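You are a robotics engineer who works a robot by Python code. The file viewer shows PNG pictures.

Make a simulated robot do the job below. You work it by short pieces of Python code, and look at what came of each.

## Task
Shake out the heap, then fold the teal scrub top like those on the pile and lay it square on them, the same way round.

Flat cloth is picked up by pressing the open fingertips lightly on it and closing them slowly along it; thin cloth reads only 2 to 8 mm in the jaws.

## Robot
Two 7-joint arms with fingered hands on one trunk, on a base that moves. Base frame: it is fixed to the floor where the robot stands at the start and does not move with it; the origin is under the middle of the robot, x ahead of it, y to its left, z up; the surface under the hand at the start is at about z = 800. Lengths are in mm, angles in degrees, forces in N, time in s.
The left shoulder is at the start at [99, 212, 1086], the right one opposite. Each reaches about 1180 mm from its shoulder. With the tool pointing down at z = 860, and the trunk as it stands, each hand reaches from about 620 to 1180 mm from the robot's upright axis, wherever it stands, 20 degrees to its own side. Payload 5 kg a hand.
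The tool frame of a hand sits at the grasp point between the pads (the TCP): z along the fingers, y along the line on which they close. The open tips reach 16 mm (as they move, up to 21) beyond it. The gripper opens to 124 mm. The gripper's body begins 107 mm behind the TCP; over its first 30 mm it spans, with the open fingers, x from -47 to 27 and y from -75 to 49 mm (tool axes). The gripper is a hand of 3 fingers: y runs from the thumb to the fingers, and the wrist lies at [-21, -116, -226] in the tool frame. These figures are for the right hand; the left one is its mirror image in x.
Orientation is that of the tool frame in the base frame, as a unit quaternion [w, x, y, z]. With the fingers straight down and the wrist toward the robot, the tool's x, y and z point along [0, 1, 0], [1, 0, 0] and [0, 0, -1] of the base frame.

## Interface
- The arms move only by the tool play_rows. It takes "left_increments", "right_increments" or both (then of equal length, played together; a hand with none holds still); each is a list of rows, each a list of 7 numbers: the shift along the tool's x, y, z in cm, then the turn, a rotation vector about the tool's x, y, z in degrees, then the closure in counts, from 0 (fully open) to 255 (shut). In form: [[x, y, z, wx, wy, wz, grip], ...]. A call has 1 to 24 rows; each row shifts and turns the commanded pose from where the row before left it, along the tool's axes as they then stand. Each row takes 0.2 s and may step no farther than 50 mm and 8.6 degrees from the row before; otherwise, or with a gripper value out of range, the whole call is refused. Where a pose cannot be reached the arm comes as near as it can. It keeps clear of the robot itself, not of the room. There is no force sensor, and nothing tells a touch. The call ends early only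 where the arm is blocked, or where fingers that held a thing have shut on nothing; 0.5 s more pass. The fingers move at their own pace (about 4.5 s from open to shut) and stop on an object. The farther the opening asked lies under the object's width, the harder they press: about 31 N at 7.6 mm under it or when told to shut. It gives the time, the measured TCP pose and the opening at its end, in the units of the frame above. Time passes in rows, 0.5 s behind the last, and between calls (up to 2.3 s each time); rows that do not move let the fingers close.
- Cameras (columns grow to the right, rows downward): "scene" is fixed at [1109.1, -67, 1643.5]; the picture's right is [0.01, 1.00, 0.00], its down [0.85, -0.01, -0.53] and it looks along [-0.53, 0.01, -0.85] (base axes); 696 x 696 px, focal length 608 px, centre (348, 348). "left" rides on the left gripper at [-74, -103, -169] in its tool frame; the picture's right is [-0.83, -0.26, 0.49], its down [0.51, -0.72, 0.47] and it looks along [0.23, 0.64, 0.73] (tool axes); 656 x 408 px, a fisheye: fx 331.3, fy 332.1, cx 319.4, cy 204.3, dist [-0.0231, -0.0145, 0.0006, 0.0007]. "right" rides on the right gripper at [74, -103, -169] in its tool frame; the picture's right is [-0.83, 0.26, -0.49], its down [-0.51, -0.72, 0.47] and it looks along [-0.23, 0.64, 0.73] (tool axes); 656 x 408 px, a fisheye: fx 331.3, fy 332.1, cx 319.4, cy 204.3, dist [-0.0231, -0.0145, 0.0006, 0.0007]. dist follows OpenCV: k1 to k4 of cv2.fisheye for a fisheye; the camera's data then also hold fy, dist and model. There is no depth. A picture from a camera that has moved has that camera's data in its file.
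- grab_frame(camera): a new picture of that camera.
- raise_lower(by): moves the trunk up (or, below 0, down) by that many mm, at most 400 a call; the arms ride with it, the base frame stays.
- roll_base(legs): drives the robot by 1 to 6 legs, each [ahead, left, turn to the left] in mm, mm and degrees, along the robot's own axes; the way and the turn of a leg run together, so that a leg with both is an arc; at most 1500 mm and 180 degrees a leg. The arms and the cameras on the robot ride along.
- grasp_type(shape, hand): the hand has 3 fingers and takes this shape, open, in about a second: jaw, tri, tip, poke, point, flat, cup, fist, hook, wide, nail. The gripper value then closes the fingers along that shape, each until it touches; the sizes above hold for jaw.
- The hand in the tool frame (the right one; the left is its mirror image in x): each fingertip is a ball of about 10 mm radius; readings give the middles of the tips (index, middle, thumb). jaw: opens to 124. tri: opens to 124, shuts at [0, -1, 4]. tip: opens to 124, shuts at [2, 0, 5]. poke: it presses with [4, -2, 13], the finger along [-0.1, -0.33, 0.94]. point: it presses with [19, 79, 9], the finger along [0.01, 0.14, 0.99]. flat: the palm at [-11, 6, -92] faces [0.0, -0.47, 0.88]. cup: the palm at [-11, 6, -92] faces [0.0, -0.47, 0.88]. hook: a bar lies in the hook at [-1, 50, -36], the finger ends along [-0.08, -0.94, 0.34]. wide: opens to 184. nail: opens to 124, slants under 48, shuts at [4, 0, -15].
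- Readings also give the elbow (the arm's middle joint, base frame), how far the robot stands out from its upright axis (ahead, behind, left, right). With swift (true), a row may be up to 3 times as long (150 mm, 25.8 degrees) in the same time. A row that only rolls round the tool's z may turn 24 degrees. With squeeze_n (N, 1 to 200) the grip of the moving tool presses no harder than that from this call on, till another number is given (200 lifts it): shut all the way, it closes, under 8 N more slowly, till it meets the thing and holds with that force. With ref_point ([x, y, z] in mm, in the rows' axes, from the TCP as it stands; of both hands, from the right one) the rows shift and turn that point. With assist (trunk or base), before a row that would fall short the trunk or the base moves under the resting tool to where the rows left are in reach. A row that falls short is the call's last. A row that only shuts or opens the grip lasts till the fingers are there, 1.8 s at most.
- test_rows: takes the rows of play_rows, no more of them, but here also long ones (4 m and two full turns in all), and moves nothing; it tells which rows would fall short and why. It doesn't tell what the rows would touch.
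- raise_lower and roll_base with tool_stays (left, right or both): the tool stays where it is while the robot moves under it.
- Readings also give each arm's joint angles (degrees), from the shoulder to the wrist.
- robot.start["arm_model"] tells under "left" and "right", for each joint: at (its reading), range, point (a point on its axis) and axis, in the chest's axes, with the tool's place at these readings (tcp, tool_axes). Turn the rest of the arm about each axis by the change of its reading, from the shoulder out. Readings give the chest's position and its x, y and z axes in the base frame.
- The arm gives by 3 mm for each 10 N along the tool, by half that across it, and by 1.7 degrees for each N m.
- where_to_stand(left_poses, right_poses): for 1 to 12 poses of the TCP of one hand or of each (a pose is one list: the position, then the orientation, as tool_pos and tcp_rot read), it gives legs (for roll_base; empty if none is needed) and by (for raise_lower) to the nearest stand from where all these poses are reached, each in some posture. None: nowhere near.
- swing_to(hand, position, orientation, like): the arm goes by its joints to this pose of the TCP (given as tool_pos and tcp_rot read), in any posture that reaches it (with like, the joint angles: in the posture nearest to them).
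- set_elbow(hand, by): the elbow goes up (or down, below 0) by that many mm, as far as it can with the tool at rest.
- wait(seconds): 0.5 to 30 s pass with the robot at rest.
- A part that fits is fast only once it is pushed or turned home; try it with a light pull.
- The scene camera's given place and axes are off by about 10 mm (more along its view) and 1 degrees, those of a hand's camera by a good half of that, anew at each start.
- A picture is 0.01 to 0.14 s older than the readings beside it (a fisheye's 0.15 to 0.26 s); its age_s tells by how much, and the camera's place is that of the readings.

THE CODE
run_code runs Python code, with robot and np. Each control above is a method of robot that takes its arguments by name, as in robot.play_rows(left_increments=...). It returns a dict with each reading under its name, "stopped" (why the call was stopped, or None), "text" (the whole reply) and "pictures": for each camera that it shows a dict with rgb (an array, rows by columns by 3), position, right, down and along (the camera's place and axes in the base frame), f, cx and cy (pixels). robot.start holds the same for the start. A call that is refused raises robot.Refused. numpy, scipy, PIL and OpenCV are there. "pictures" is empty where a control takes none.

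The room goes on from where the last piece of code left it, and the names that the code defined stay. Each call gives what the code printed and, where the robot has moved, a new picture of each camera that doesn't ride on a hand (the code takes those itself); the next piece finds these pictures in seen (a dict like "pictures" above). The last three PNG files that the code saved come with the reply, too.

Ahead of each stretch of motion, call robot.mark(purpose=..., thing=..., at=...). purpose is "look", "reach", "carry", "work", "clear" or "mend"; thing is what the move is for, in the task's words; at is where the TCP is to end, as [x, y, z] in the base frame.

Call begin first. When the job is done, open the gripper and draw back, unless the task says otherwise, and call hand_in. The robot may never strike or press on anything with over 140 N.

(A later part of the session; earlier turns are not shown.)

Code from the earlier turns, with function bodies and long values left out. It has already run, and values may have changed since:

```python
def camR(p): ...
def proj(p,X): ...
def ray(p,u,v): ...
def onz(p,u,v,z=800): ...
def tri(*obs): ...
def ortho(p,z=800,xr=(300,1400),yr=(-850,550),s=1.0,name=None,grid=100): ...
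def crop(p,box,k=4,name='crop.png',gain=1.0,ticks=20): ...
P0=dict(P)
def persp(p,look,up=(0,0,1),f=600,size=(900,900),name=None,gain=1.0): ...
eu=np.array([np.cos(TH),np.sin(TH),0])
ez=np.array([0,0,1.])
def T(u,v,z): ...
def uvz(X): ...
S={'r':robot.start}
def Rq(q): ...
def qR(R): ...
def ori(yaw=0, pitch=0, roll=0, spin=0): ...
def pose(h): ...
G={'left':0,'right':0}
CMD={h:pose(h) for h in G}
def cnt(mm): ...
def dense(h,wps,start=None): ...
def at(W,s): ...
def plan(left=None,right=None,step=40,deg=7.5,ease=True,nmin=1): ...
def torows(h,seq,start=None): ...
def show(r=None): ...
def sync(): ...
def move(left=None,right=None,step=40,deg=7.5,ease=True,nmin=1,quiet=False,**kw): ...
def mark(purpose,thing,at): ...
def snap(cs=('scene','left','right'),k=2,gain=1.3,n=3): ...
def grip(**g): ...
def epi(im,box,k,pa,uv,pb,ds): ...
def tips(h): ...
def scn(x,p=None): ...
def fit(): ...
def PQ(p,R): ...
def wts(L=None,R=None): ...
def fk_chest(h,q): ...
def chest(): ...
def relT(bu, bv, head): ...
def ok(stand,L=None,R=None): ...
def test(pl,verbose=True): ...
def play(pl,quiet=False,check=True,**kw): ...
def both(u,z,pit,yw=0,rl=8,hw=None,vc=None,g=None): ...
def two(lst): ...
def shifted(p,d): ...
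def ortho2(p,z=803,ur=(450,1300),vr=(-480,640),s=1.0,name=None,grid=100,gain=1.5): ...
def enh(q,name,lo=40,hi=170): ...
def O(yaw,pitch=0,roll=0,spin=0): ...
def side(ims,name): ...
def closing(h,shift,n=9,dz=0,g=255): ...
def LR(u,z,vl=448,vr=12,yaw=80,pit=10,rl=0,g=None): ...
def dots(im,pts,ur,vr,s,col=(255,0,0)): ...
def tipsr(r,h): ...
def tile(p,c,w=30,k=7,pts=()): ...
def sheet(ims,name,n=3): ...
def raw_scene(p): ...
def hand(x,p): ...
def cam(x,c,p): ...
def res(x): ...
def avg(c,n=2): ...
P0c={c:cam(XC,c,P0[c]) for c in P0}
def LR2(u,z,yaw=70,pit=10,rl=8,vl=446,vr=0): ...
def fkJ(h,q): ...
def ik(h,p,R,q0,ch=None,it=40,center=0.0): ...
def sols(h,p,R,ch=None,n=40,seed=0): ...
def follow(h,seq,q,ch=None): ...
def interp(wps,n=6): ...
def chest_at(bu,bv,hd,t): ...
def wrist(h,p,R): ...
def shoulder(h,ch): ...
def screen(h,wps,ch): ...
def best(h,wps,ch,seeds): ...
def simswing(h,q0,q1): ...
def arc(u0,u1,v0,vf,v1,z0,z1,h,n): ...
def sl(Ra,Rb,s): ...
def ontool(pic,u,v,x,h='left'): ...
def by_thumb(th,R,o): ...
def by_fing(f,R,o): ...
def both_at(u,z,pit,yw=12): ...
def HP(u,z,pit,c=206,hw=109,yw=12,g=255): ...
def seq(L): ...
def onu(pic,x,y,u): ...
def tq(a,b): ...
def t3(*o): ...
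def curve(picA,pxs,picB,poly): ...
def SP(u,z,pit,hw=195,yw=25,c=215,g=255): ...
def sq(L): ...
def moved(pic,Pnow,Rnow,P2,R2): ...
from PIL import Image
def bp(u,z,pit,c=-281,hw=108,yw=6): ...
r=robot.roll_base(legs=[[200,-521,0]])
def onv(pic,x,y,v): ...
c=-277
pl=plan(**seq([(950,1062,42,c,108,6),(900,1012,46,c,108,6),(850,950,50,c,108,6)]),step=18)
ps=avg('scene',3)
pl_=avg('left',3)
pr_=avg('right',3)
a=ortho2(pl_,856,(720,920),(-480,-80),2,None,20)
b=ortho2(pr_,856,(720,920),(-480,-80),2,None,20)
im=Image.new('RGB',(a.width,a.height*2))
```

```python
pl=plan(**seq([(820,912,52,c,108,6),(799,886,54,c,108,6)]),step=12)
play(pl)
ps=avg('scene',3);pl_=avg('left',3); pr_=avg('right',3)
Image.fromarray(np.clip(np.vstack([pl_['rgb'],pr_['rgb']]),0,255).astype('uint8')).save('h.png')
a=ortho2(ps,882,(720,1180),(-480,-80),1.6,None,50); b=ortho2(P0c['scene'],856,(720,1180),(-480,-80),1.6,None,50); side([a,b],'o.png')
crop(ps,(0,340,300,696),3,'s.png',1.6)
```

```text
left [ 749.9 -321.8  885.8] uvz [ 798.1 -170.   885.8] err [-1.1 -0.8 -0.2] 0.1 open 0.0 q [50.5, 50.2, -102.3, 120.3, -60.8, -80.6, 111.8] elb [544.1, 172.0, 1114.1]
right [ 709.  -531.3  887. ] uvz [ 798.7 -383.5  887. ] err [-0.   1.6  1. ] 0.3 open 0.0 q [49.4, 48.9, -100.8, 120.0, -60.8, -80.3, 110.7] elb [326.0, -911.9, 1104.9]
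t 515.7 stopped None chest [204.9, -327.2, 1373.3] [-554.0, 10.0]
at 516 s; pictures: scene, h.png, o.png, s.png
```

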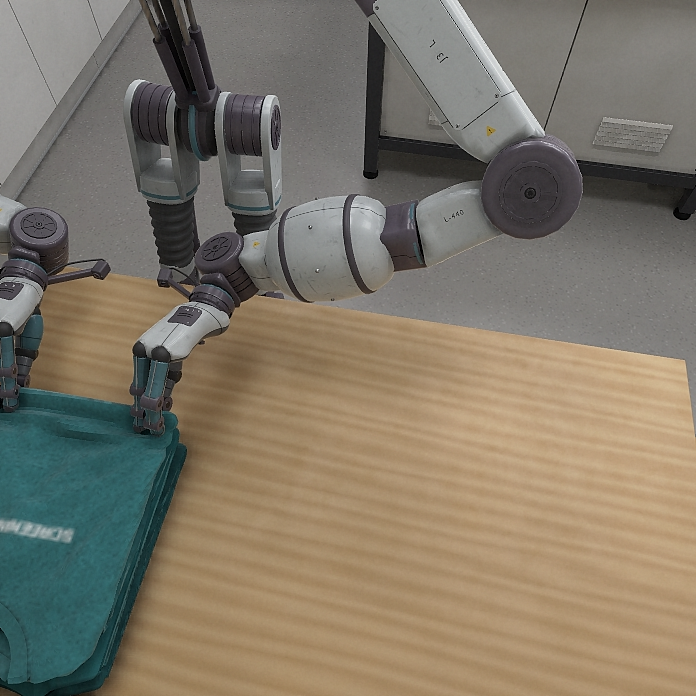

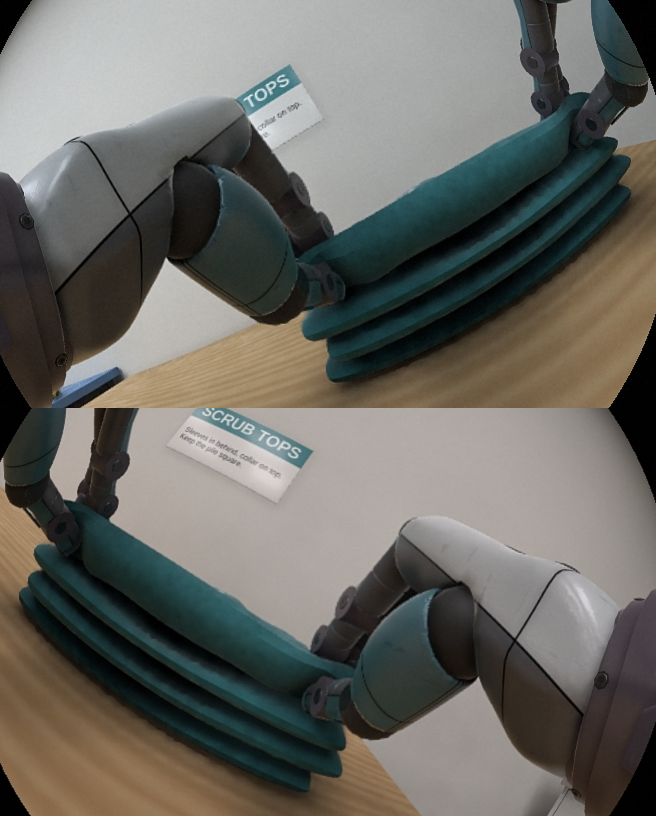

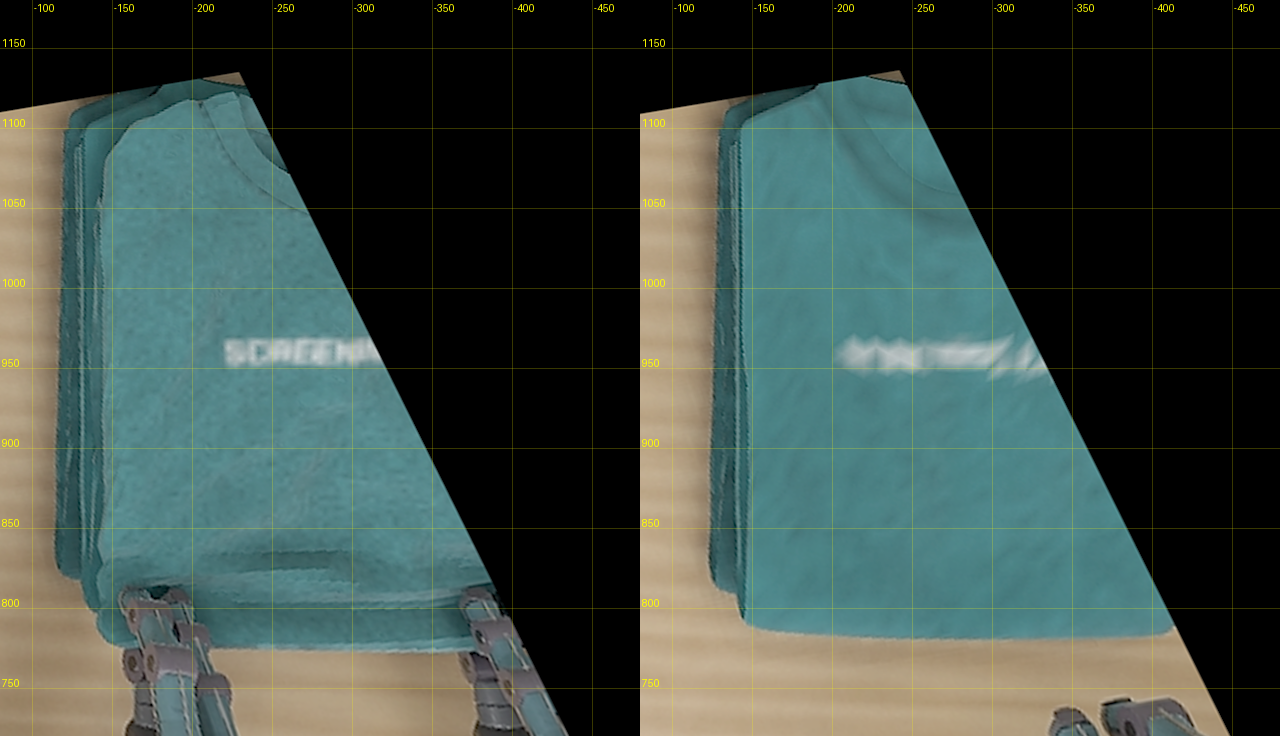

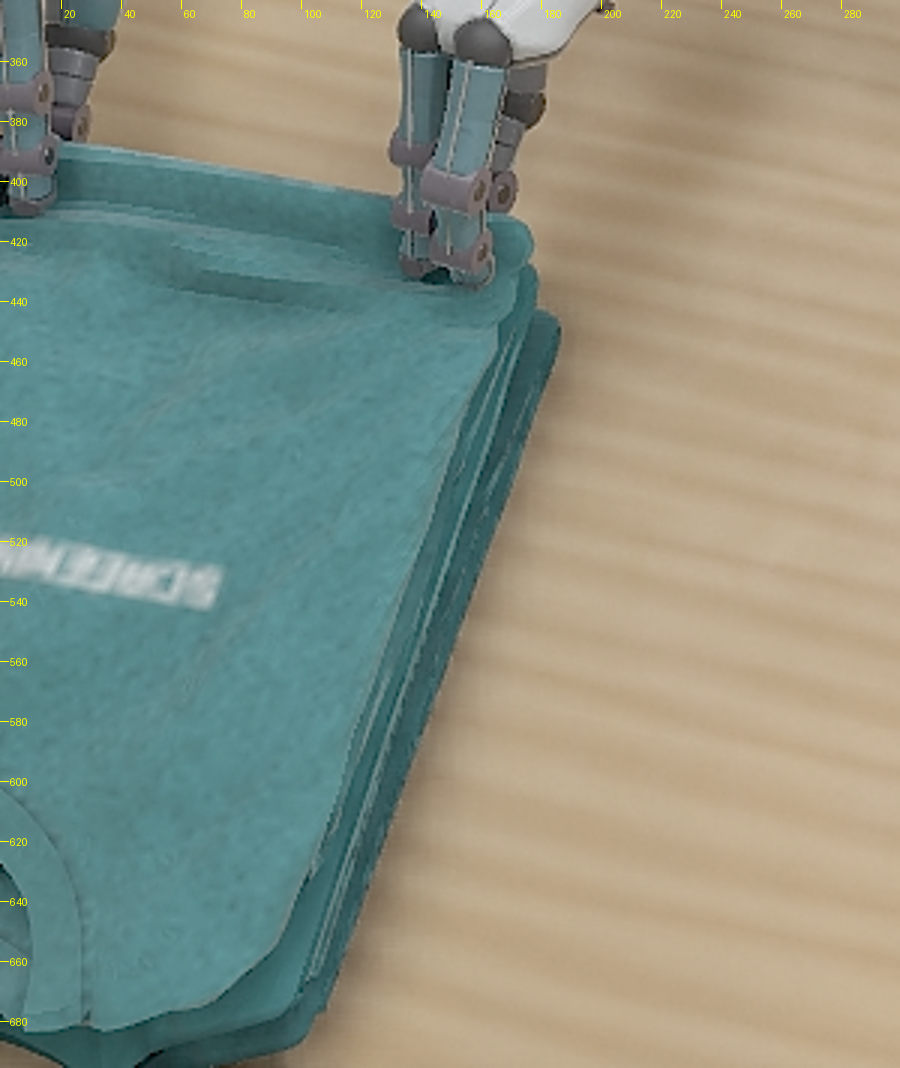

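```python
mark('clear','folded scrub top',T(720,-277,915))
g=cnt(44)
pl={}
for h in G:
    p,R=CMD[h]; y=R.apply([0,1,0])
    pl[h]=[(p+y*s,R,g) for s in (0,1.5,4,7,10,12,14,14,14)]
play(pl)
ps=avg('scene',2);pl_=avg('left',2); pr_=avg('right',2)
Image.fromarray(np.clip(np.vstack([pl_['rgb'],pr_['rgb']]),0,255).astype('uint8')).save('h.png')
crop(ps,(0,340,300,696),3,'s.png',1.6)
for h in G: print(h,[uvz(t).round() for t in tips(h)])
```

```text
left [ 758.1 -324.1  897.4] uvz [ 806.6 -170.7  897.4] err [-0.7 -0.7  0.1] 0.1 open 46.0 q [51.2, 50.5, -101.3, 121.0, -59.5, -79.9, 111.0] elb [545.9, 173.1, 1118.9]
right [ 716.4 -531.8  898.7] uvz [ 806.1 -382.5  898.7] err [-0.8  1.8  1.4] 0.3 open 46.4 q [50.2, 49.3, -99.9, 121.0, -59.4, -79.6, 109.8] elb [328.0, -914.1, 1110.1]
t 518.8 stopped None chest [204.6, -327.1, 1373.2] [-554.0, 10.0]
left [array([ 828., -181.,  920.]), array([ 831., -156.,  920.]), array([ 790., -169.,  870.])]
right [array([ 827., -372.,  922.]), array([ 830., -396.,  921.]), array([ 789., -385.,  869.])]
at 519 s; pictures: scene, h.png, s.png
```

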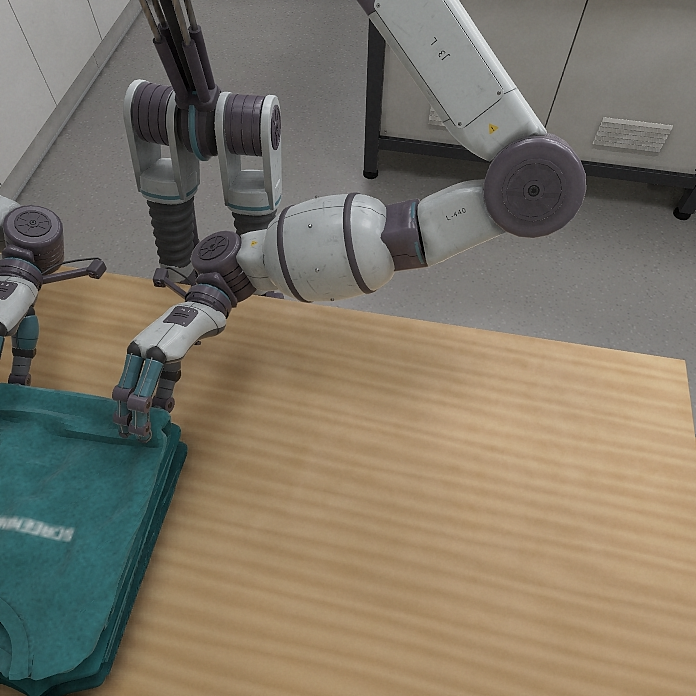

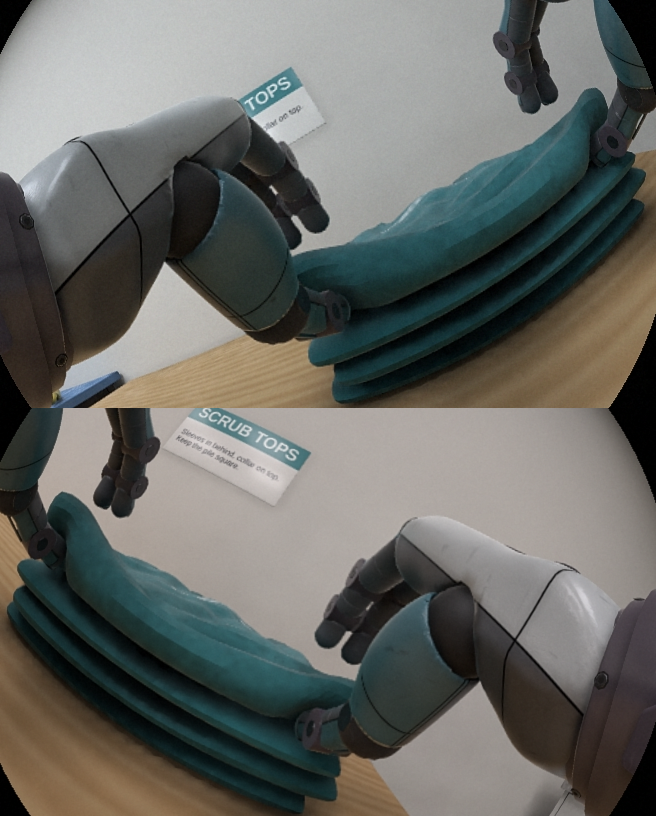

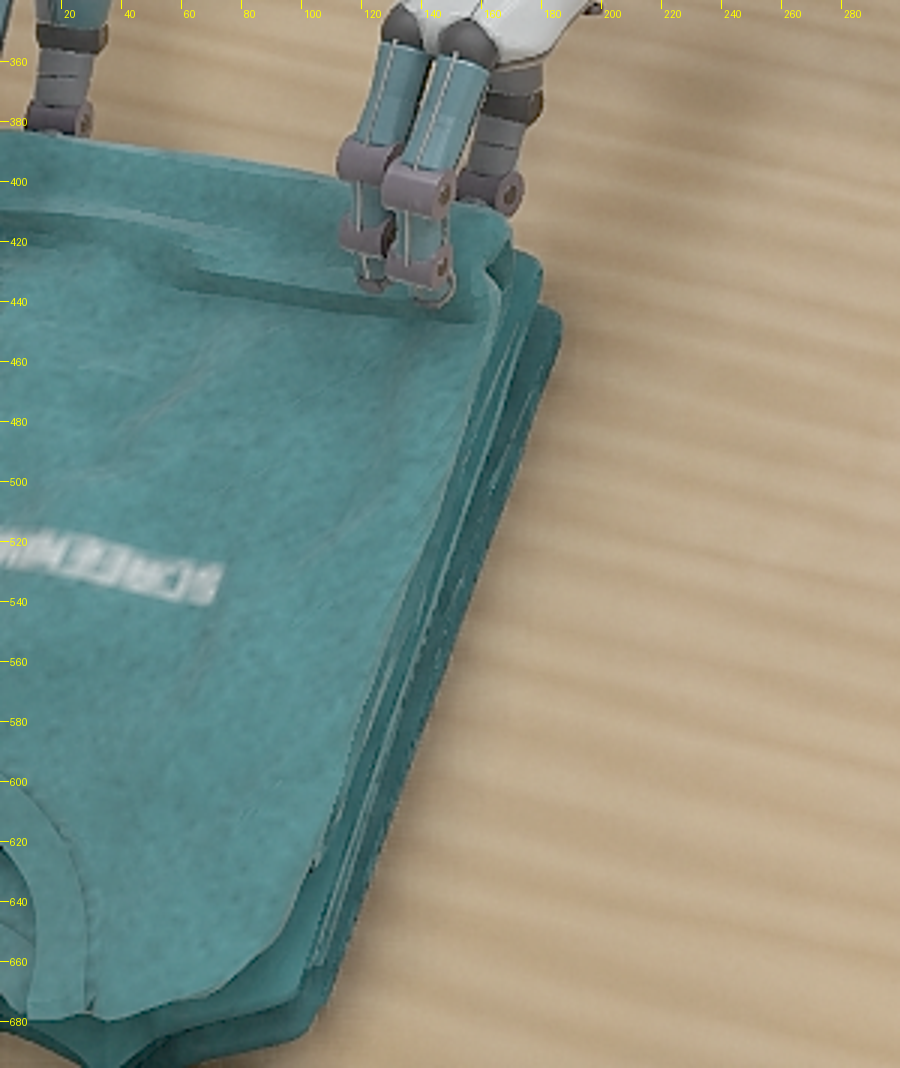

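```python
def W(du,dz,pit=54,g=cnt(44)): 
    return {h:(P0[h]+du*eu+dz*ez,O(-6 if h=='left' else 6,pit),g) for h in G}
P0={h:CMD[h][0].copy() for h in G}
ws=[W(-3,4),W(-22,5),W(-48,6),W(-75,22,50),W(-95,70,42)]
pl=plan(left=[w['left'] for w in ws],right=[w['right'] for w in ws],step=[5,10,14,22,28])
play(pl)
ps=avg('scene',3);pl_=avg('left',3); pr_=avg('right',3)
Image.fromarray(np.clip(np.vstack([pl_['rgb'],pr_['rgb']]),0,255).astype('uint8')).save('h.png')
a=ortho2(ps,878,(720,1180),(-480,-80),1.6,None,50); b=ortho2(P0c['scene'],856,(720,1180),(-480,-80),1.6,None,50); side([a,b],'o.png')
side([crop(ps,(0,340,260,696),3,None,1.6),crop(P0c['scene'],(0,340,260,696),3,None,1.6)],'s.png')
```

```text
left [ 665.2 -305.3  967.5] uvz [ 711.8 -170.3  967.5] err [-0.4 -0.3  0.2] 0.2 open 46.0 q [51.5, 56.4, -101.4, 141.6, -46.5, -85.2, 97.0] elb [528.9, 210.2, 1148.9]
right [ 623.8 -513.6  968.1] uvz [ 711.7 -382.7  968.1] err [-0.2  1.6  0.8] 0.3 open 45.4 q [50.4, 54.7, -100.1, 141.3, -46.3, -85.6, 95.4] elb [301.1, -940.1, 1137.0]
t 521.6 stopped None chest [204.3, -327.1, 1373.9] [-554.0, 10.0]
at 522 s; pictures: scene, h.png, o.png, s.png
```

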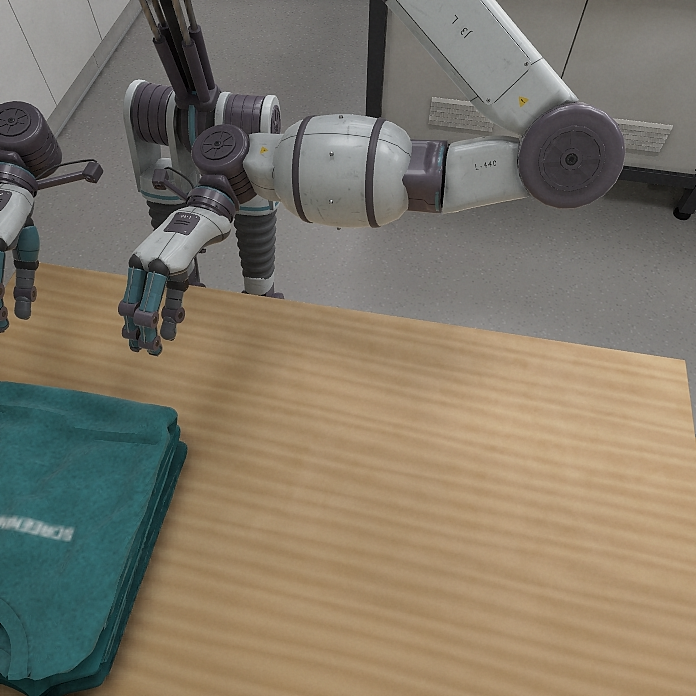

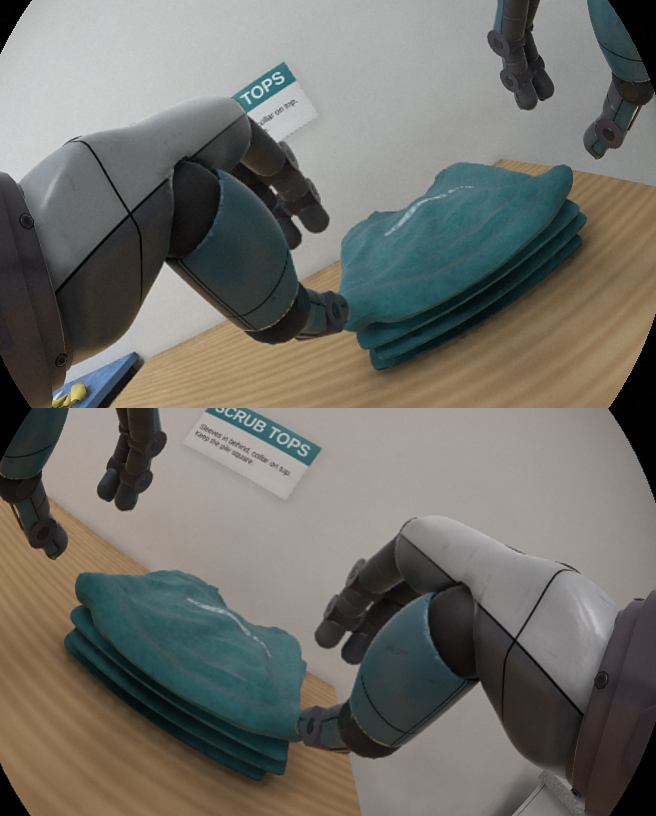

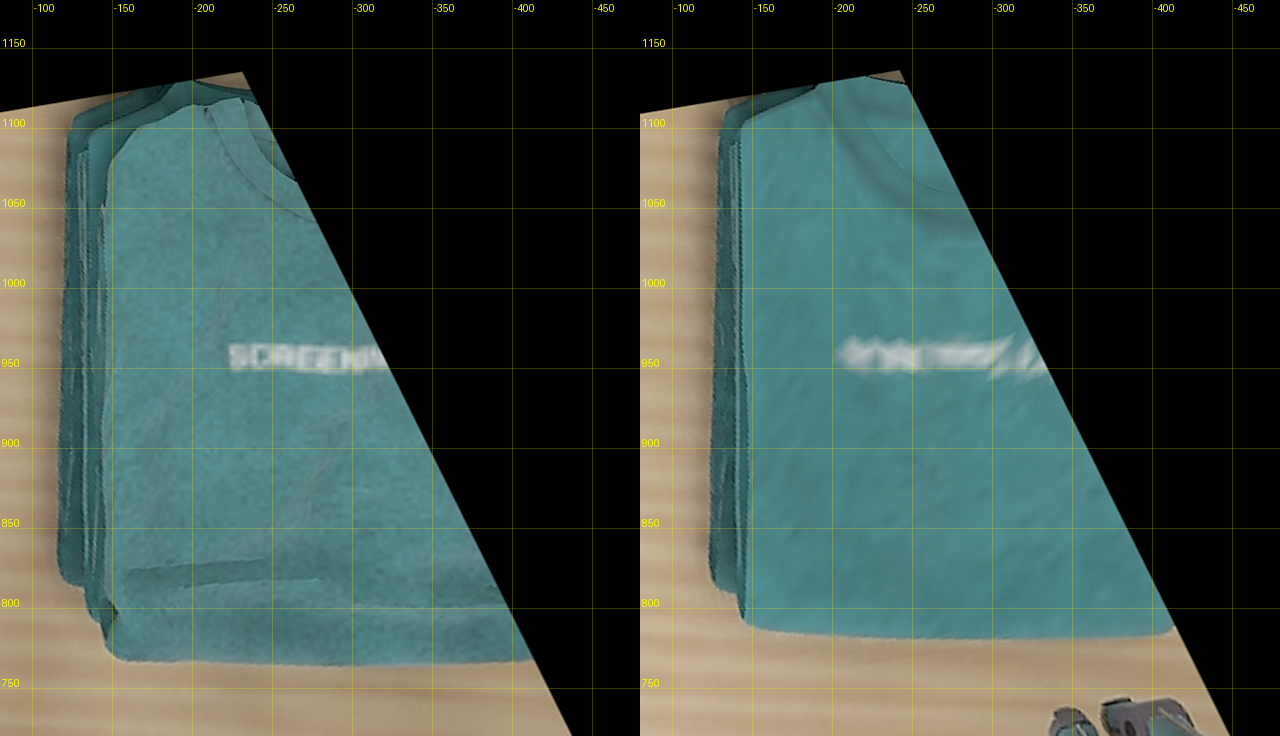

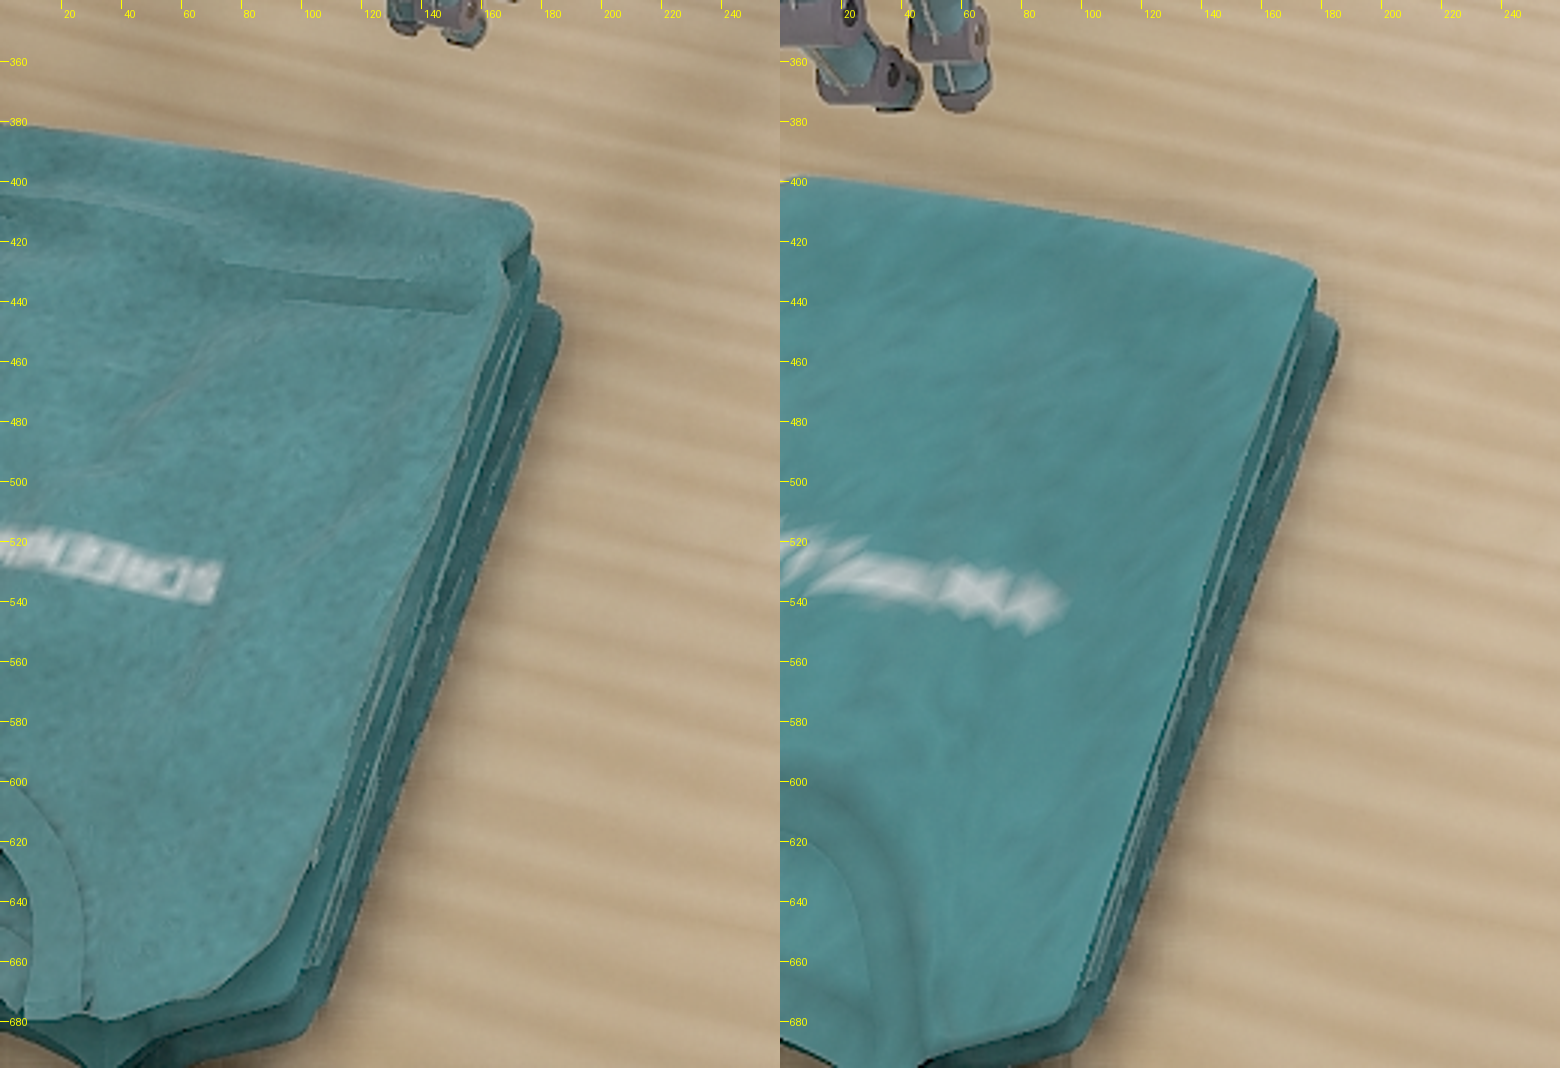

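```python
pl_=avg('left',6); pr_=avg('right',6); ps=avg('scene',4)
crop(pl_,(320,140,610,390),5,'h.png',1.7,10); crop(pr_,(50,140,340,390),5,'h2.png',1.7,10)
print(uvz(pl_['position']),uvz(pr_['position']))
```

```text
[ 513.3 -219.5 1021. ] [ 510.5 -326.9 1025.6]
at 522 s; pictures: h.png, h2.png
```

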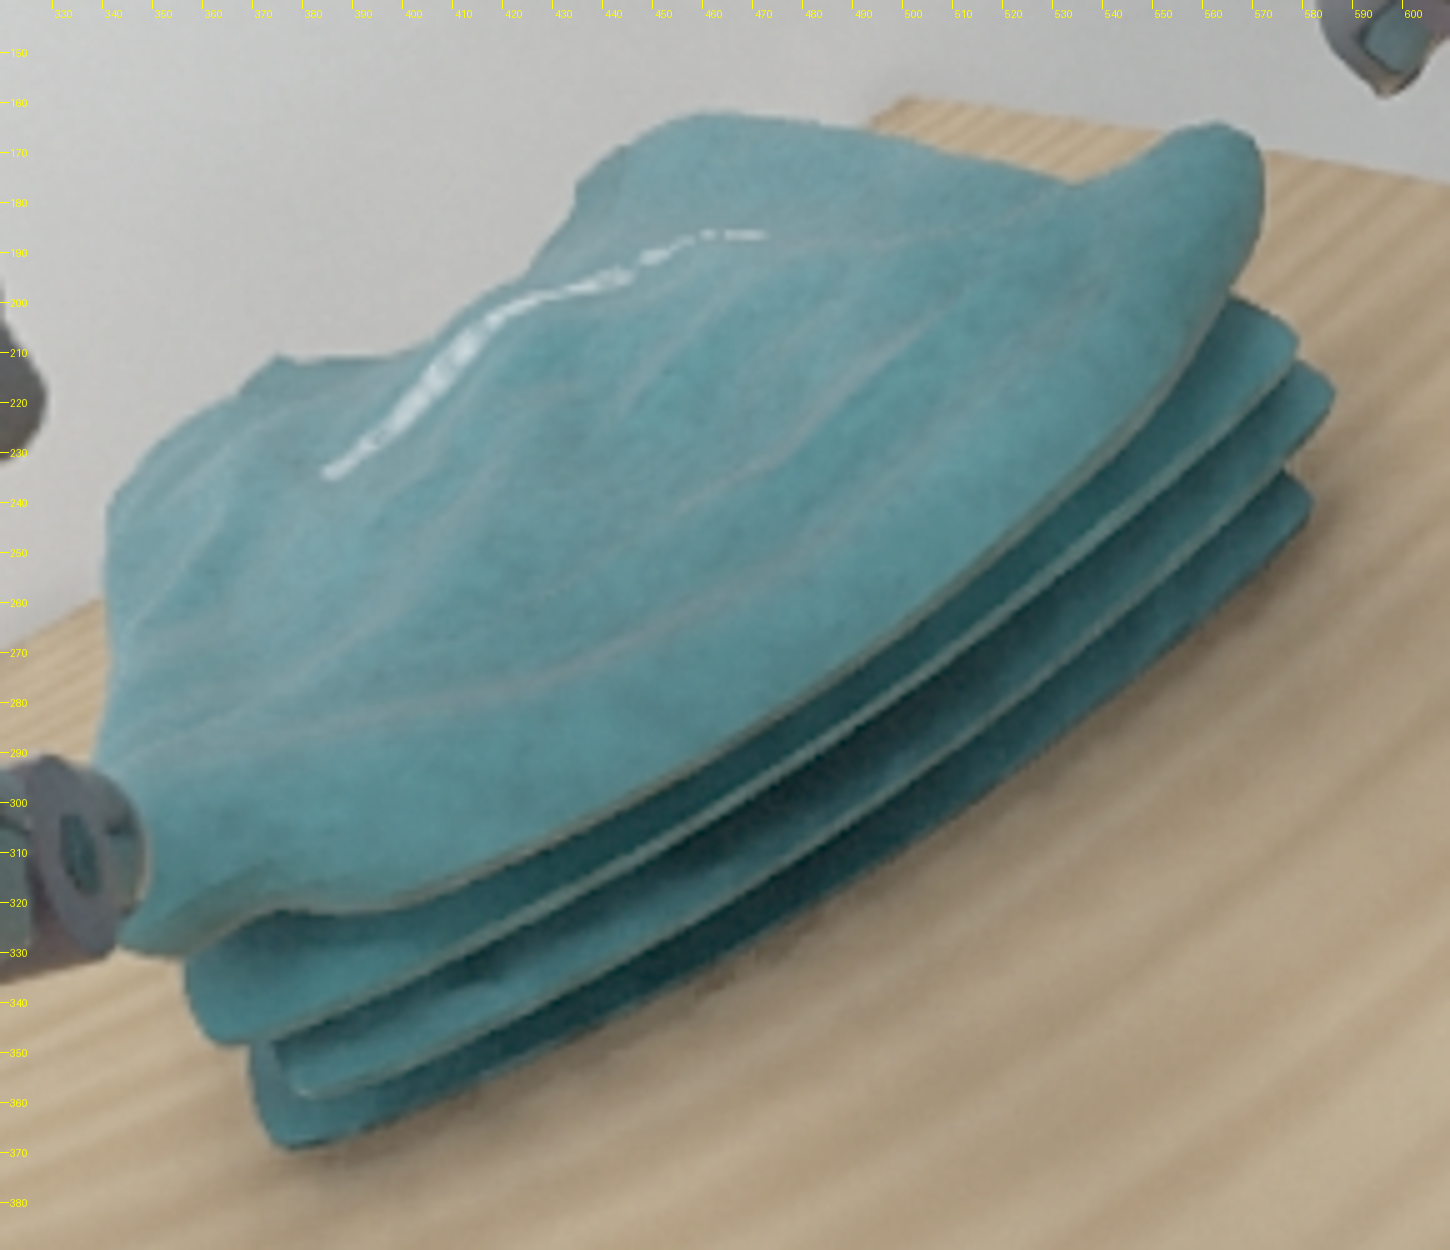

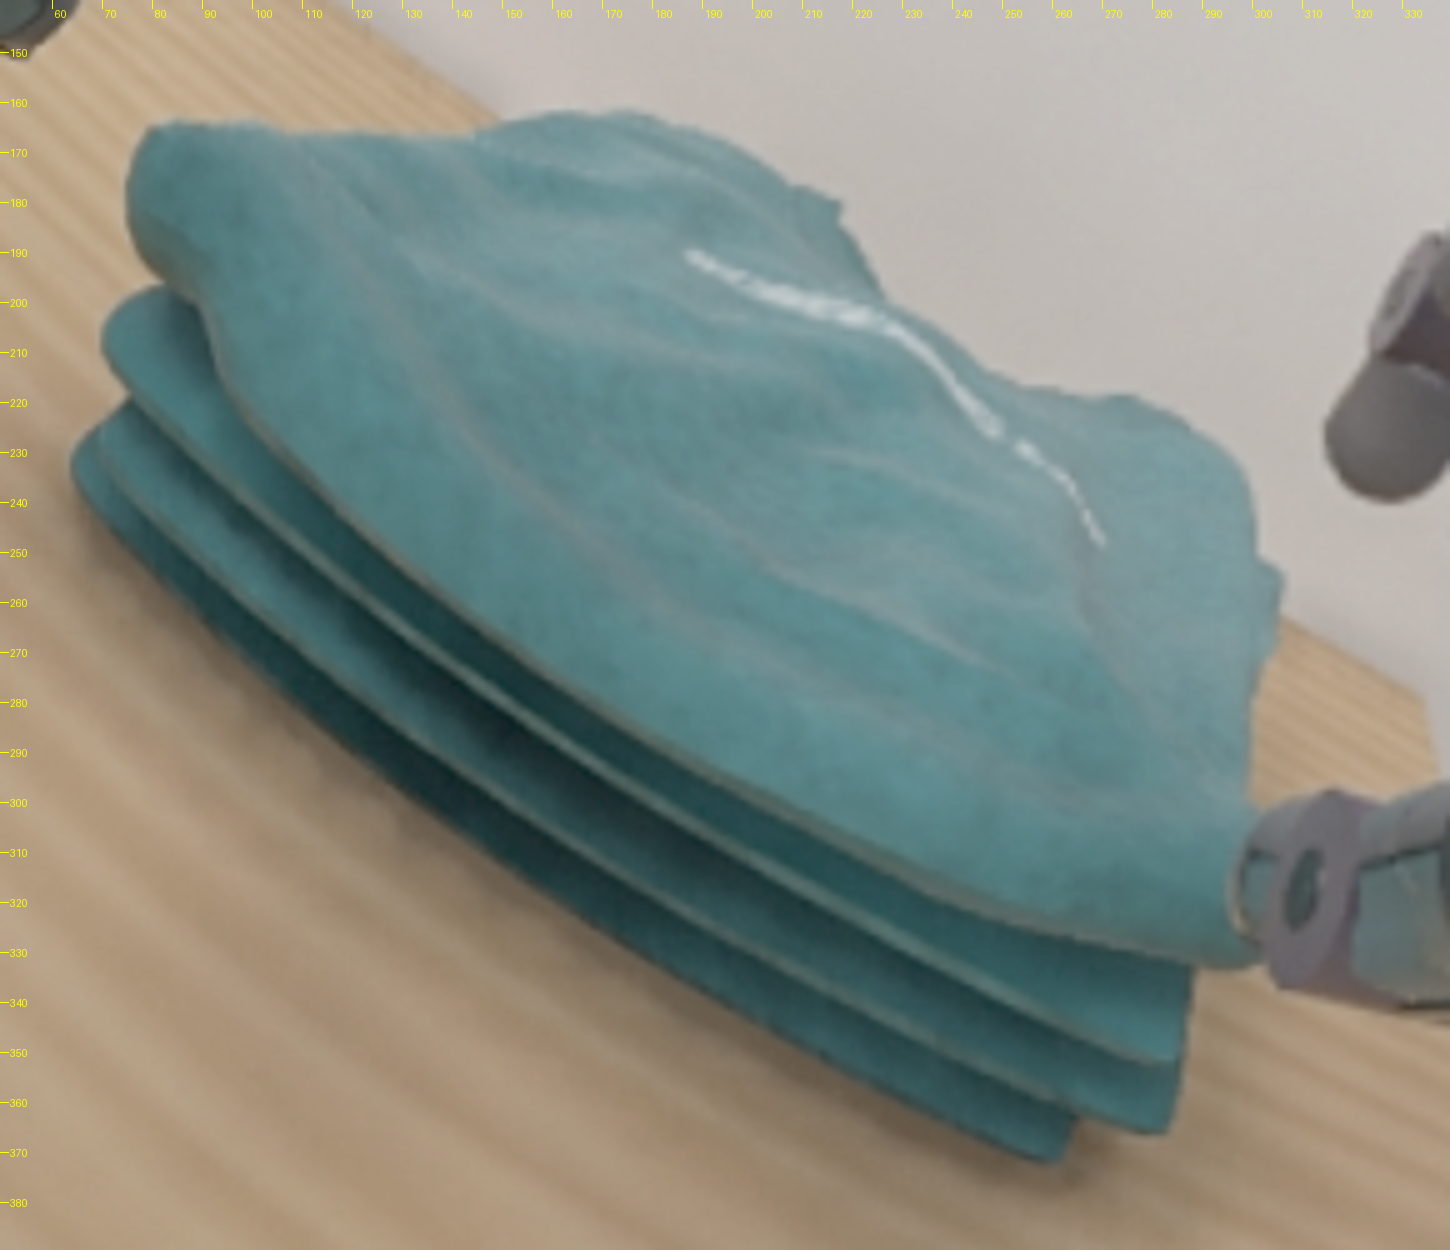

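```python
F={'print left end':[(pl_,385,234),(pr_,187,190.5),(ps,72,534)],
'print right end':[(pl_,472,186.5),(pr_,270,249)],
'print hump':[(pl_,420,202),(pr_,227,205)],
'neck L':[(pl_,375,211),(pr_,217,180),(ps,8,677)],
'neck R':[(pl_,435,176),(pr_,275,219)],
'pile top near R':[(pl_,578,209),(pr_,283,351)],
'pile top near L':[(pl_,362,347),(pr_,70,208),(ps,179,429)],
'pile bottom near R':[(pl_,581,241),(pr_,261,371)],
'pile bottom near L':[(pl_,376,368),(pr_,64,233),(ps,186,446)],
'nose L':[(pl_,346,325),(pr_,77,175),(ps,174,411)],
'nose R':[(pl_,570,172),(pr_,303,326)],
}
for k,v in F.items(): print(k,t3(*v))
```

```text
print left end (array([ 958.1, -218.1,  884.3]), [3.9, 1.9, 2.1])
print right end (array([ 985.8, -367.3,  864.9]), [3.7, 3.7])
print hump (array([ 962. , -280.4,  895.7]), [2.7, 2.7])
neck L (array([1116.8, -223.2,  884. ]), [4.7, 1.5, 3.4])
neck R (array([1142.1, -357.4,  872.3]), [3.1, 3.1])
pile top near R (array([ 806. , -422.1,  828.9]), [4.6, 4.6])
pile top near L (array([ 786. , -145.6,  848.5]), [4.1, 2.9, 1.5])
pile bottom near R (array([ 814.4, -418.5,  783.1]), [4.5, 4.5])
pile bottom near L (array([ 795.1, -141.4,  810. ]), [4.2, 3.1, 1.4])
nose L (array([ 776.3, -147.2,  887.1]), [4.2, 3.6, 0.9])
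nose R (array([ 791.1, -418. ,  878.6]), [2.4, 2.4])
at 522 s; pictures: none, as the robot has not moved
```

```python
print('print, left cam',[onu(pl_,x,y,957).round()[1:].tolist() for x,y in [(385,234),(400,224),(412,210),(420,202),(430,198),(445,194),(460,187),(472,186.5)]])
print('print, right cam',[onu(pr_,x,y,957).round()[1:].tolist() for x,y in [(187,190.5),(200,197),(215,202),(227,205),(238,215),(248,225),(262,236),(270,249)]])
print('pile edge L cam',[onu(pl_,x,y,777).round()[1:].tolist() for x,y in [(372,347),(420,327),(470,296),(520,259),(575,213)]])
print('nose underside L cam',[onu(pl_,x,y,774).round()[1:].tolist() for x,y in [(352,331),(374,321),(400,322),(440,303),(480,278),(520,247),(550,218),(570,188)]])
print('pile edge R cam',[onu(pr_,x,y,777).round()[1:].tolist() for x,y in [(74,217),(120,258),(180,299),(230,330),(278,351)]])
print('nose underside R cam',[onu(pr_,x,y,774).round()[1:].tolist() for x,y in [(76,188),(89,201),(96,219),(140,264),(190,297),(240,322),(270,330),(295,333)]])
print('tops', onu(pl_,563,164,785).round(), onu(pr_,83,164,785).round())
a=ortho2(pl_,880,(720,1180),(-480,-80),1.6,None,50); b=ortho2(pr_,880,(720,1180),(-480,-80),1.6,None,50); side([a,b],'o.png')
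```

```text
print, left cam [[-215.0, 882.0], [-240.0, 883.0], [-264.0, 891.0], [-280.0, 894.0], [-295.0, 891.0], [-317.0, 884.0], [-342.0, 880.0], [-358.0, 871.0]]
print, right cam [[-220.0, 886.0], [-242.0, 888.0], [-264.0, 894.0], [-281.0, 900.0], [-302.0, 896.0], [-321.0, 892.0], [-346.0, 889.0], [-365.0, 878.0]]
pile edge L cam [[-152.0, 848.0], [-200.0, 841.0], [-256.0, 841.0], [-316.0, 842.0], [-398.0, 842.0]]
nose underside L cam [[-146.0, 876.0], [-168.0, 874.0], [-187.0, 859.0], [-228.0, 855.0], [-271.0, 853.0], [-320.0, 855.0], [-363.0, 860.0], [-399.0, 871.0]]
pile edge R cam [[-164.0, 850.0], [-231.0, 846.0], [-303.0, 847.0], [-358.0, 846.0], [-408.0, 850.0]]
nose underside R cam [[-156.0, 880.0], [-177.0, 878.0], [-192.0, 867.0], [-254.0, 856.0], [-310.0, 857.0], [-362.0, 862.0], [-389.0, 870.0], [-410.0, 880.0]]
tops [ 785. -409.  891.] [ 785. -147.  900.]
at 522 s; pictures: o.png
```

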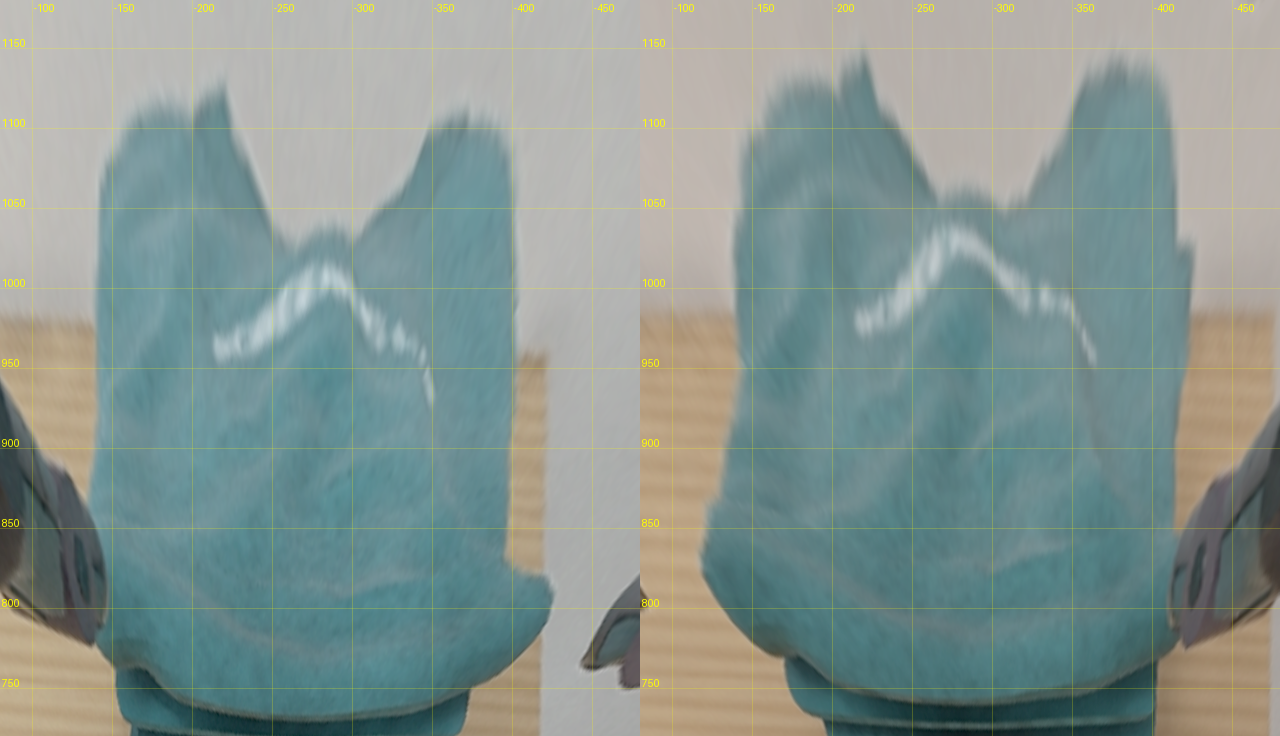

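```python
g=cnt(44); o=46
RL=O(-6,28); RR=O(6,28)
def FP(u,z): 
    # middle between the two fingertips lies 3.5 mm outward of the tool's y axis
    return (by_fing(T(u,-170,z),RL,o),RL,g),(by_fing(T(u,-390,z),RR,o),RR,g)
ws=[FP(785,945),FP(794,912),FP(791,892),FP(789,879)]
mark('work','pat the corners of the folded scrub top flat',ws[-1][0][0])
pl=plan(left=[w[0] for w in ws],right=[w[1] for w in ws],step=[26,16,9,7])
play(pl)
for h in G: print(h,[uvz(t).round() for t in tips(h)])
ps=avg('scene',2);pl_=avg('left',3); pr_=avg('right',3)
Image.fromarray(np.clip(np.vstack([pl_['rgb'],pr_['rgb']]),0,255).astype('uint8')).save('h.png')
crop(ps,(0,340,260,696),3,'s.png',1.6)
```

```text
left [ 709.5 -311.8  867.6] uvz [ 756.5 -168.1  867.6] err [-1.4 -1.1  0.8] 0.2 open 45.6 q [54.3, 53.7, -99.7, 130.6, -28.9, -75.5, 99.2] elb [550.3, 191.0, 1147.0]
right [ 666.3 -531.2  868.6] uvz [ 756.8 -391.7  868.6] err [-0.6  1.8  1.8] 0.2 open 45.2 q [53.2, 53.0, -98.1, 130.5, -28.5, -75.5, 97.8] elb [322.1, -935.1, 1141.1]
t 524.1 stopped None chest [203.9, -327.5, 1373.8] [-554.0, 10.0]
left [array([ 786., -179.,  878.]), array([ 789., -156.,  878.]), array([ 729., -165.,  850.])]
right [array([ 786., -380.,  880.]), array([ 788., -405.,  879.]), array([ 730., -394.,  850.])]
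at 524 s; pictures: scene, h.png, s.png
```

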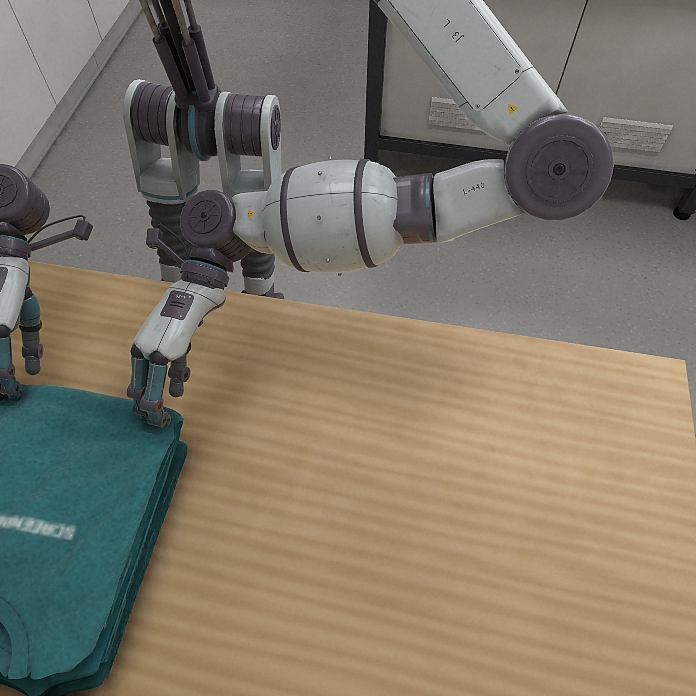

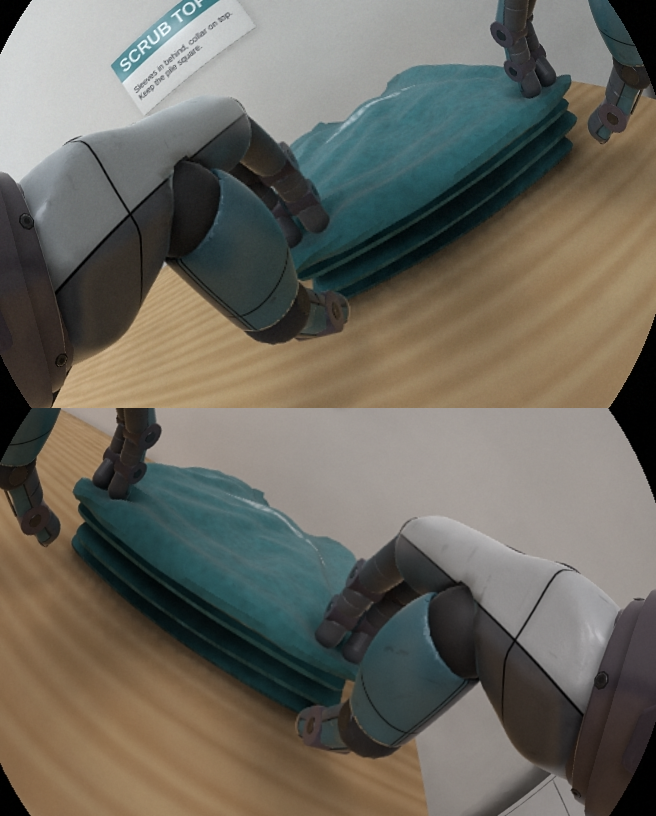

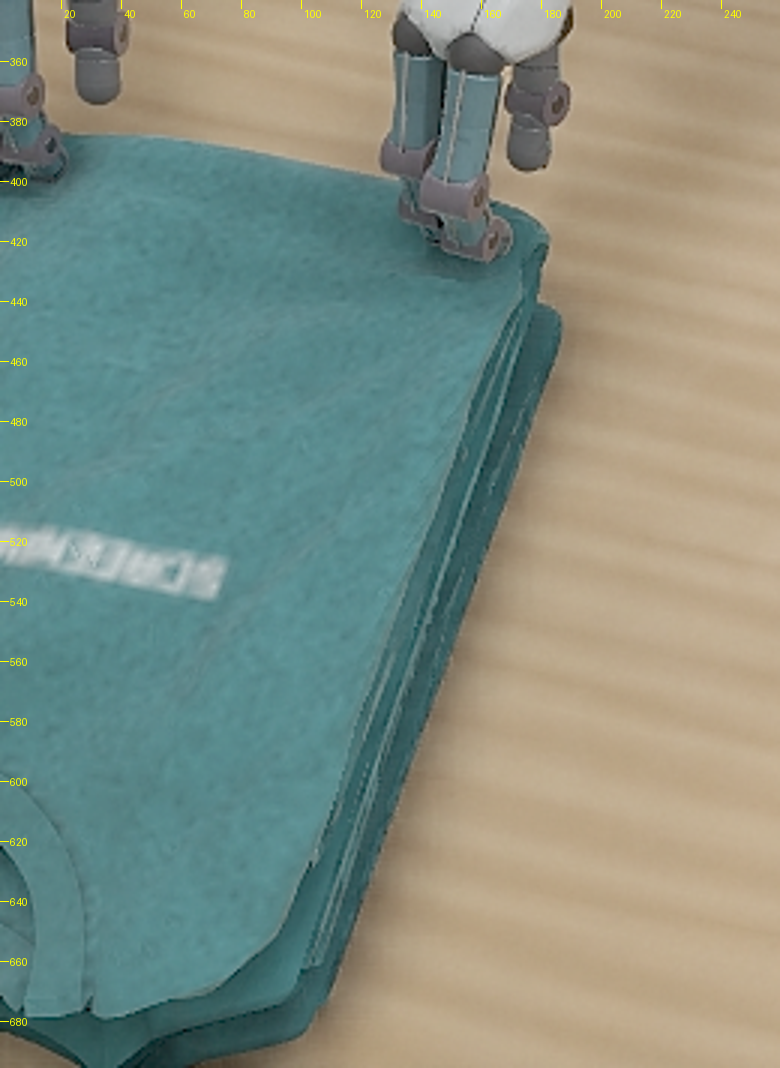

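```python
mark('clear','folded scrub top',T(730,-280,1090))
pl=plan(**seq([(757,895,28,-280,111,6,cnt(44)),(748,970,28,-280,114,6,cnt(80)),(735,1090,28,-280,125,6,0)]),step=[10,20,24])
print(test(pl))
play(pl)
r=robot.wait(seconds=2.0); S['r']=r; show()
ps=avg('scene',4);pl_=avg('left',5); pr_=avg('right',5)
Image.fromarray(np.clip(np.vstack([pl_['rgb'],pr_['rgb']]),0,255).astype('uint8')).save('h.png')
a=ortho2(pl_,875,(720,1180),(-480,-80),1.6,None,50); b=ortho2(pr_,875,(720,1180),(-480,-80),1.6,None,50); c_=ortho2(ps,878,(720,1180),(-480,-80),1.6,None,50); side([a,b,c_],'o.png')
side([crop(ps,(0,340,260,696),3,None,1.6),crop(P0c['scene'],(0,340,260,696),3,None,1.6)],'s.png')
```

```text
left hand would fall short: row 9, 10, 11, 12, 13 (row 9: joint 4 at its end (1 is at the shoulder); short by 24.0 mm and 0.0 degrees; the last pose is in reach with the trunk moved by -500.0 mm; with assist the robot looks for a place from which the rows are in reach)
right hand would fall short: row 9, 10, 11, 12, 13 (row 9: joint 4 at its end (1 is at the shoulder); short by 21.0 mm and 0.0 degrees; the last pose is in reach with the trunk moved by -450.0 mm; with assist the robot looks for a place from which the rows are in reach)
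False
left hand would fall short: row 9, 10, 11, 12, 13 (row 9: joint 4 at its end (1 is at the shoulder); short by 24.0 mm and 0.0 degrees; the last pose is in reach with the trunk moved by -500.0 mm; with assist the robot looks for a place from which the rows are in reach)
right hand would fall short: row 9, 10, 11, 12, 13 (row 9: joint 4 at its end (1 is at the shoulder); short by 21.0 mm and 0.0 degrees; the last pose is in reach with the trunk moved by -450.0 mm; with assist the robot looks for a place from which the rows are in reach)
Traceback (most recent call last):
  File "code204", line 4, in <module>
    play(pl)
    ~~~~^^^^
  File "code28", line 10, in play
    if check and not test(pl,False): raise Exception('not in reach')
                                     ^^^^^^^^^^^^^^^^^^^^^^^^^^^^^^^
Exception: not in reach
at 524 s; pictures: scene
```

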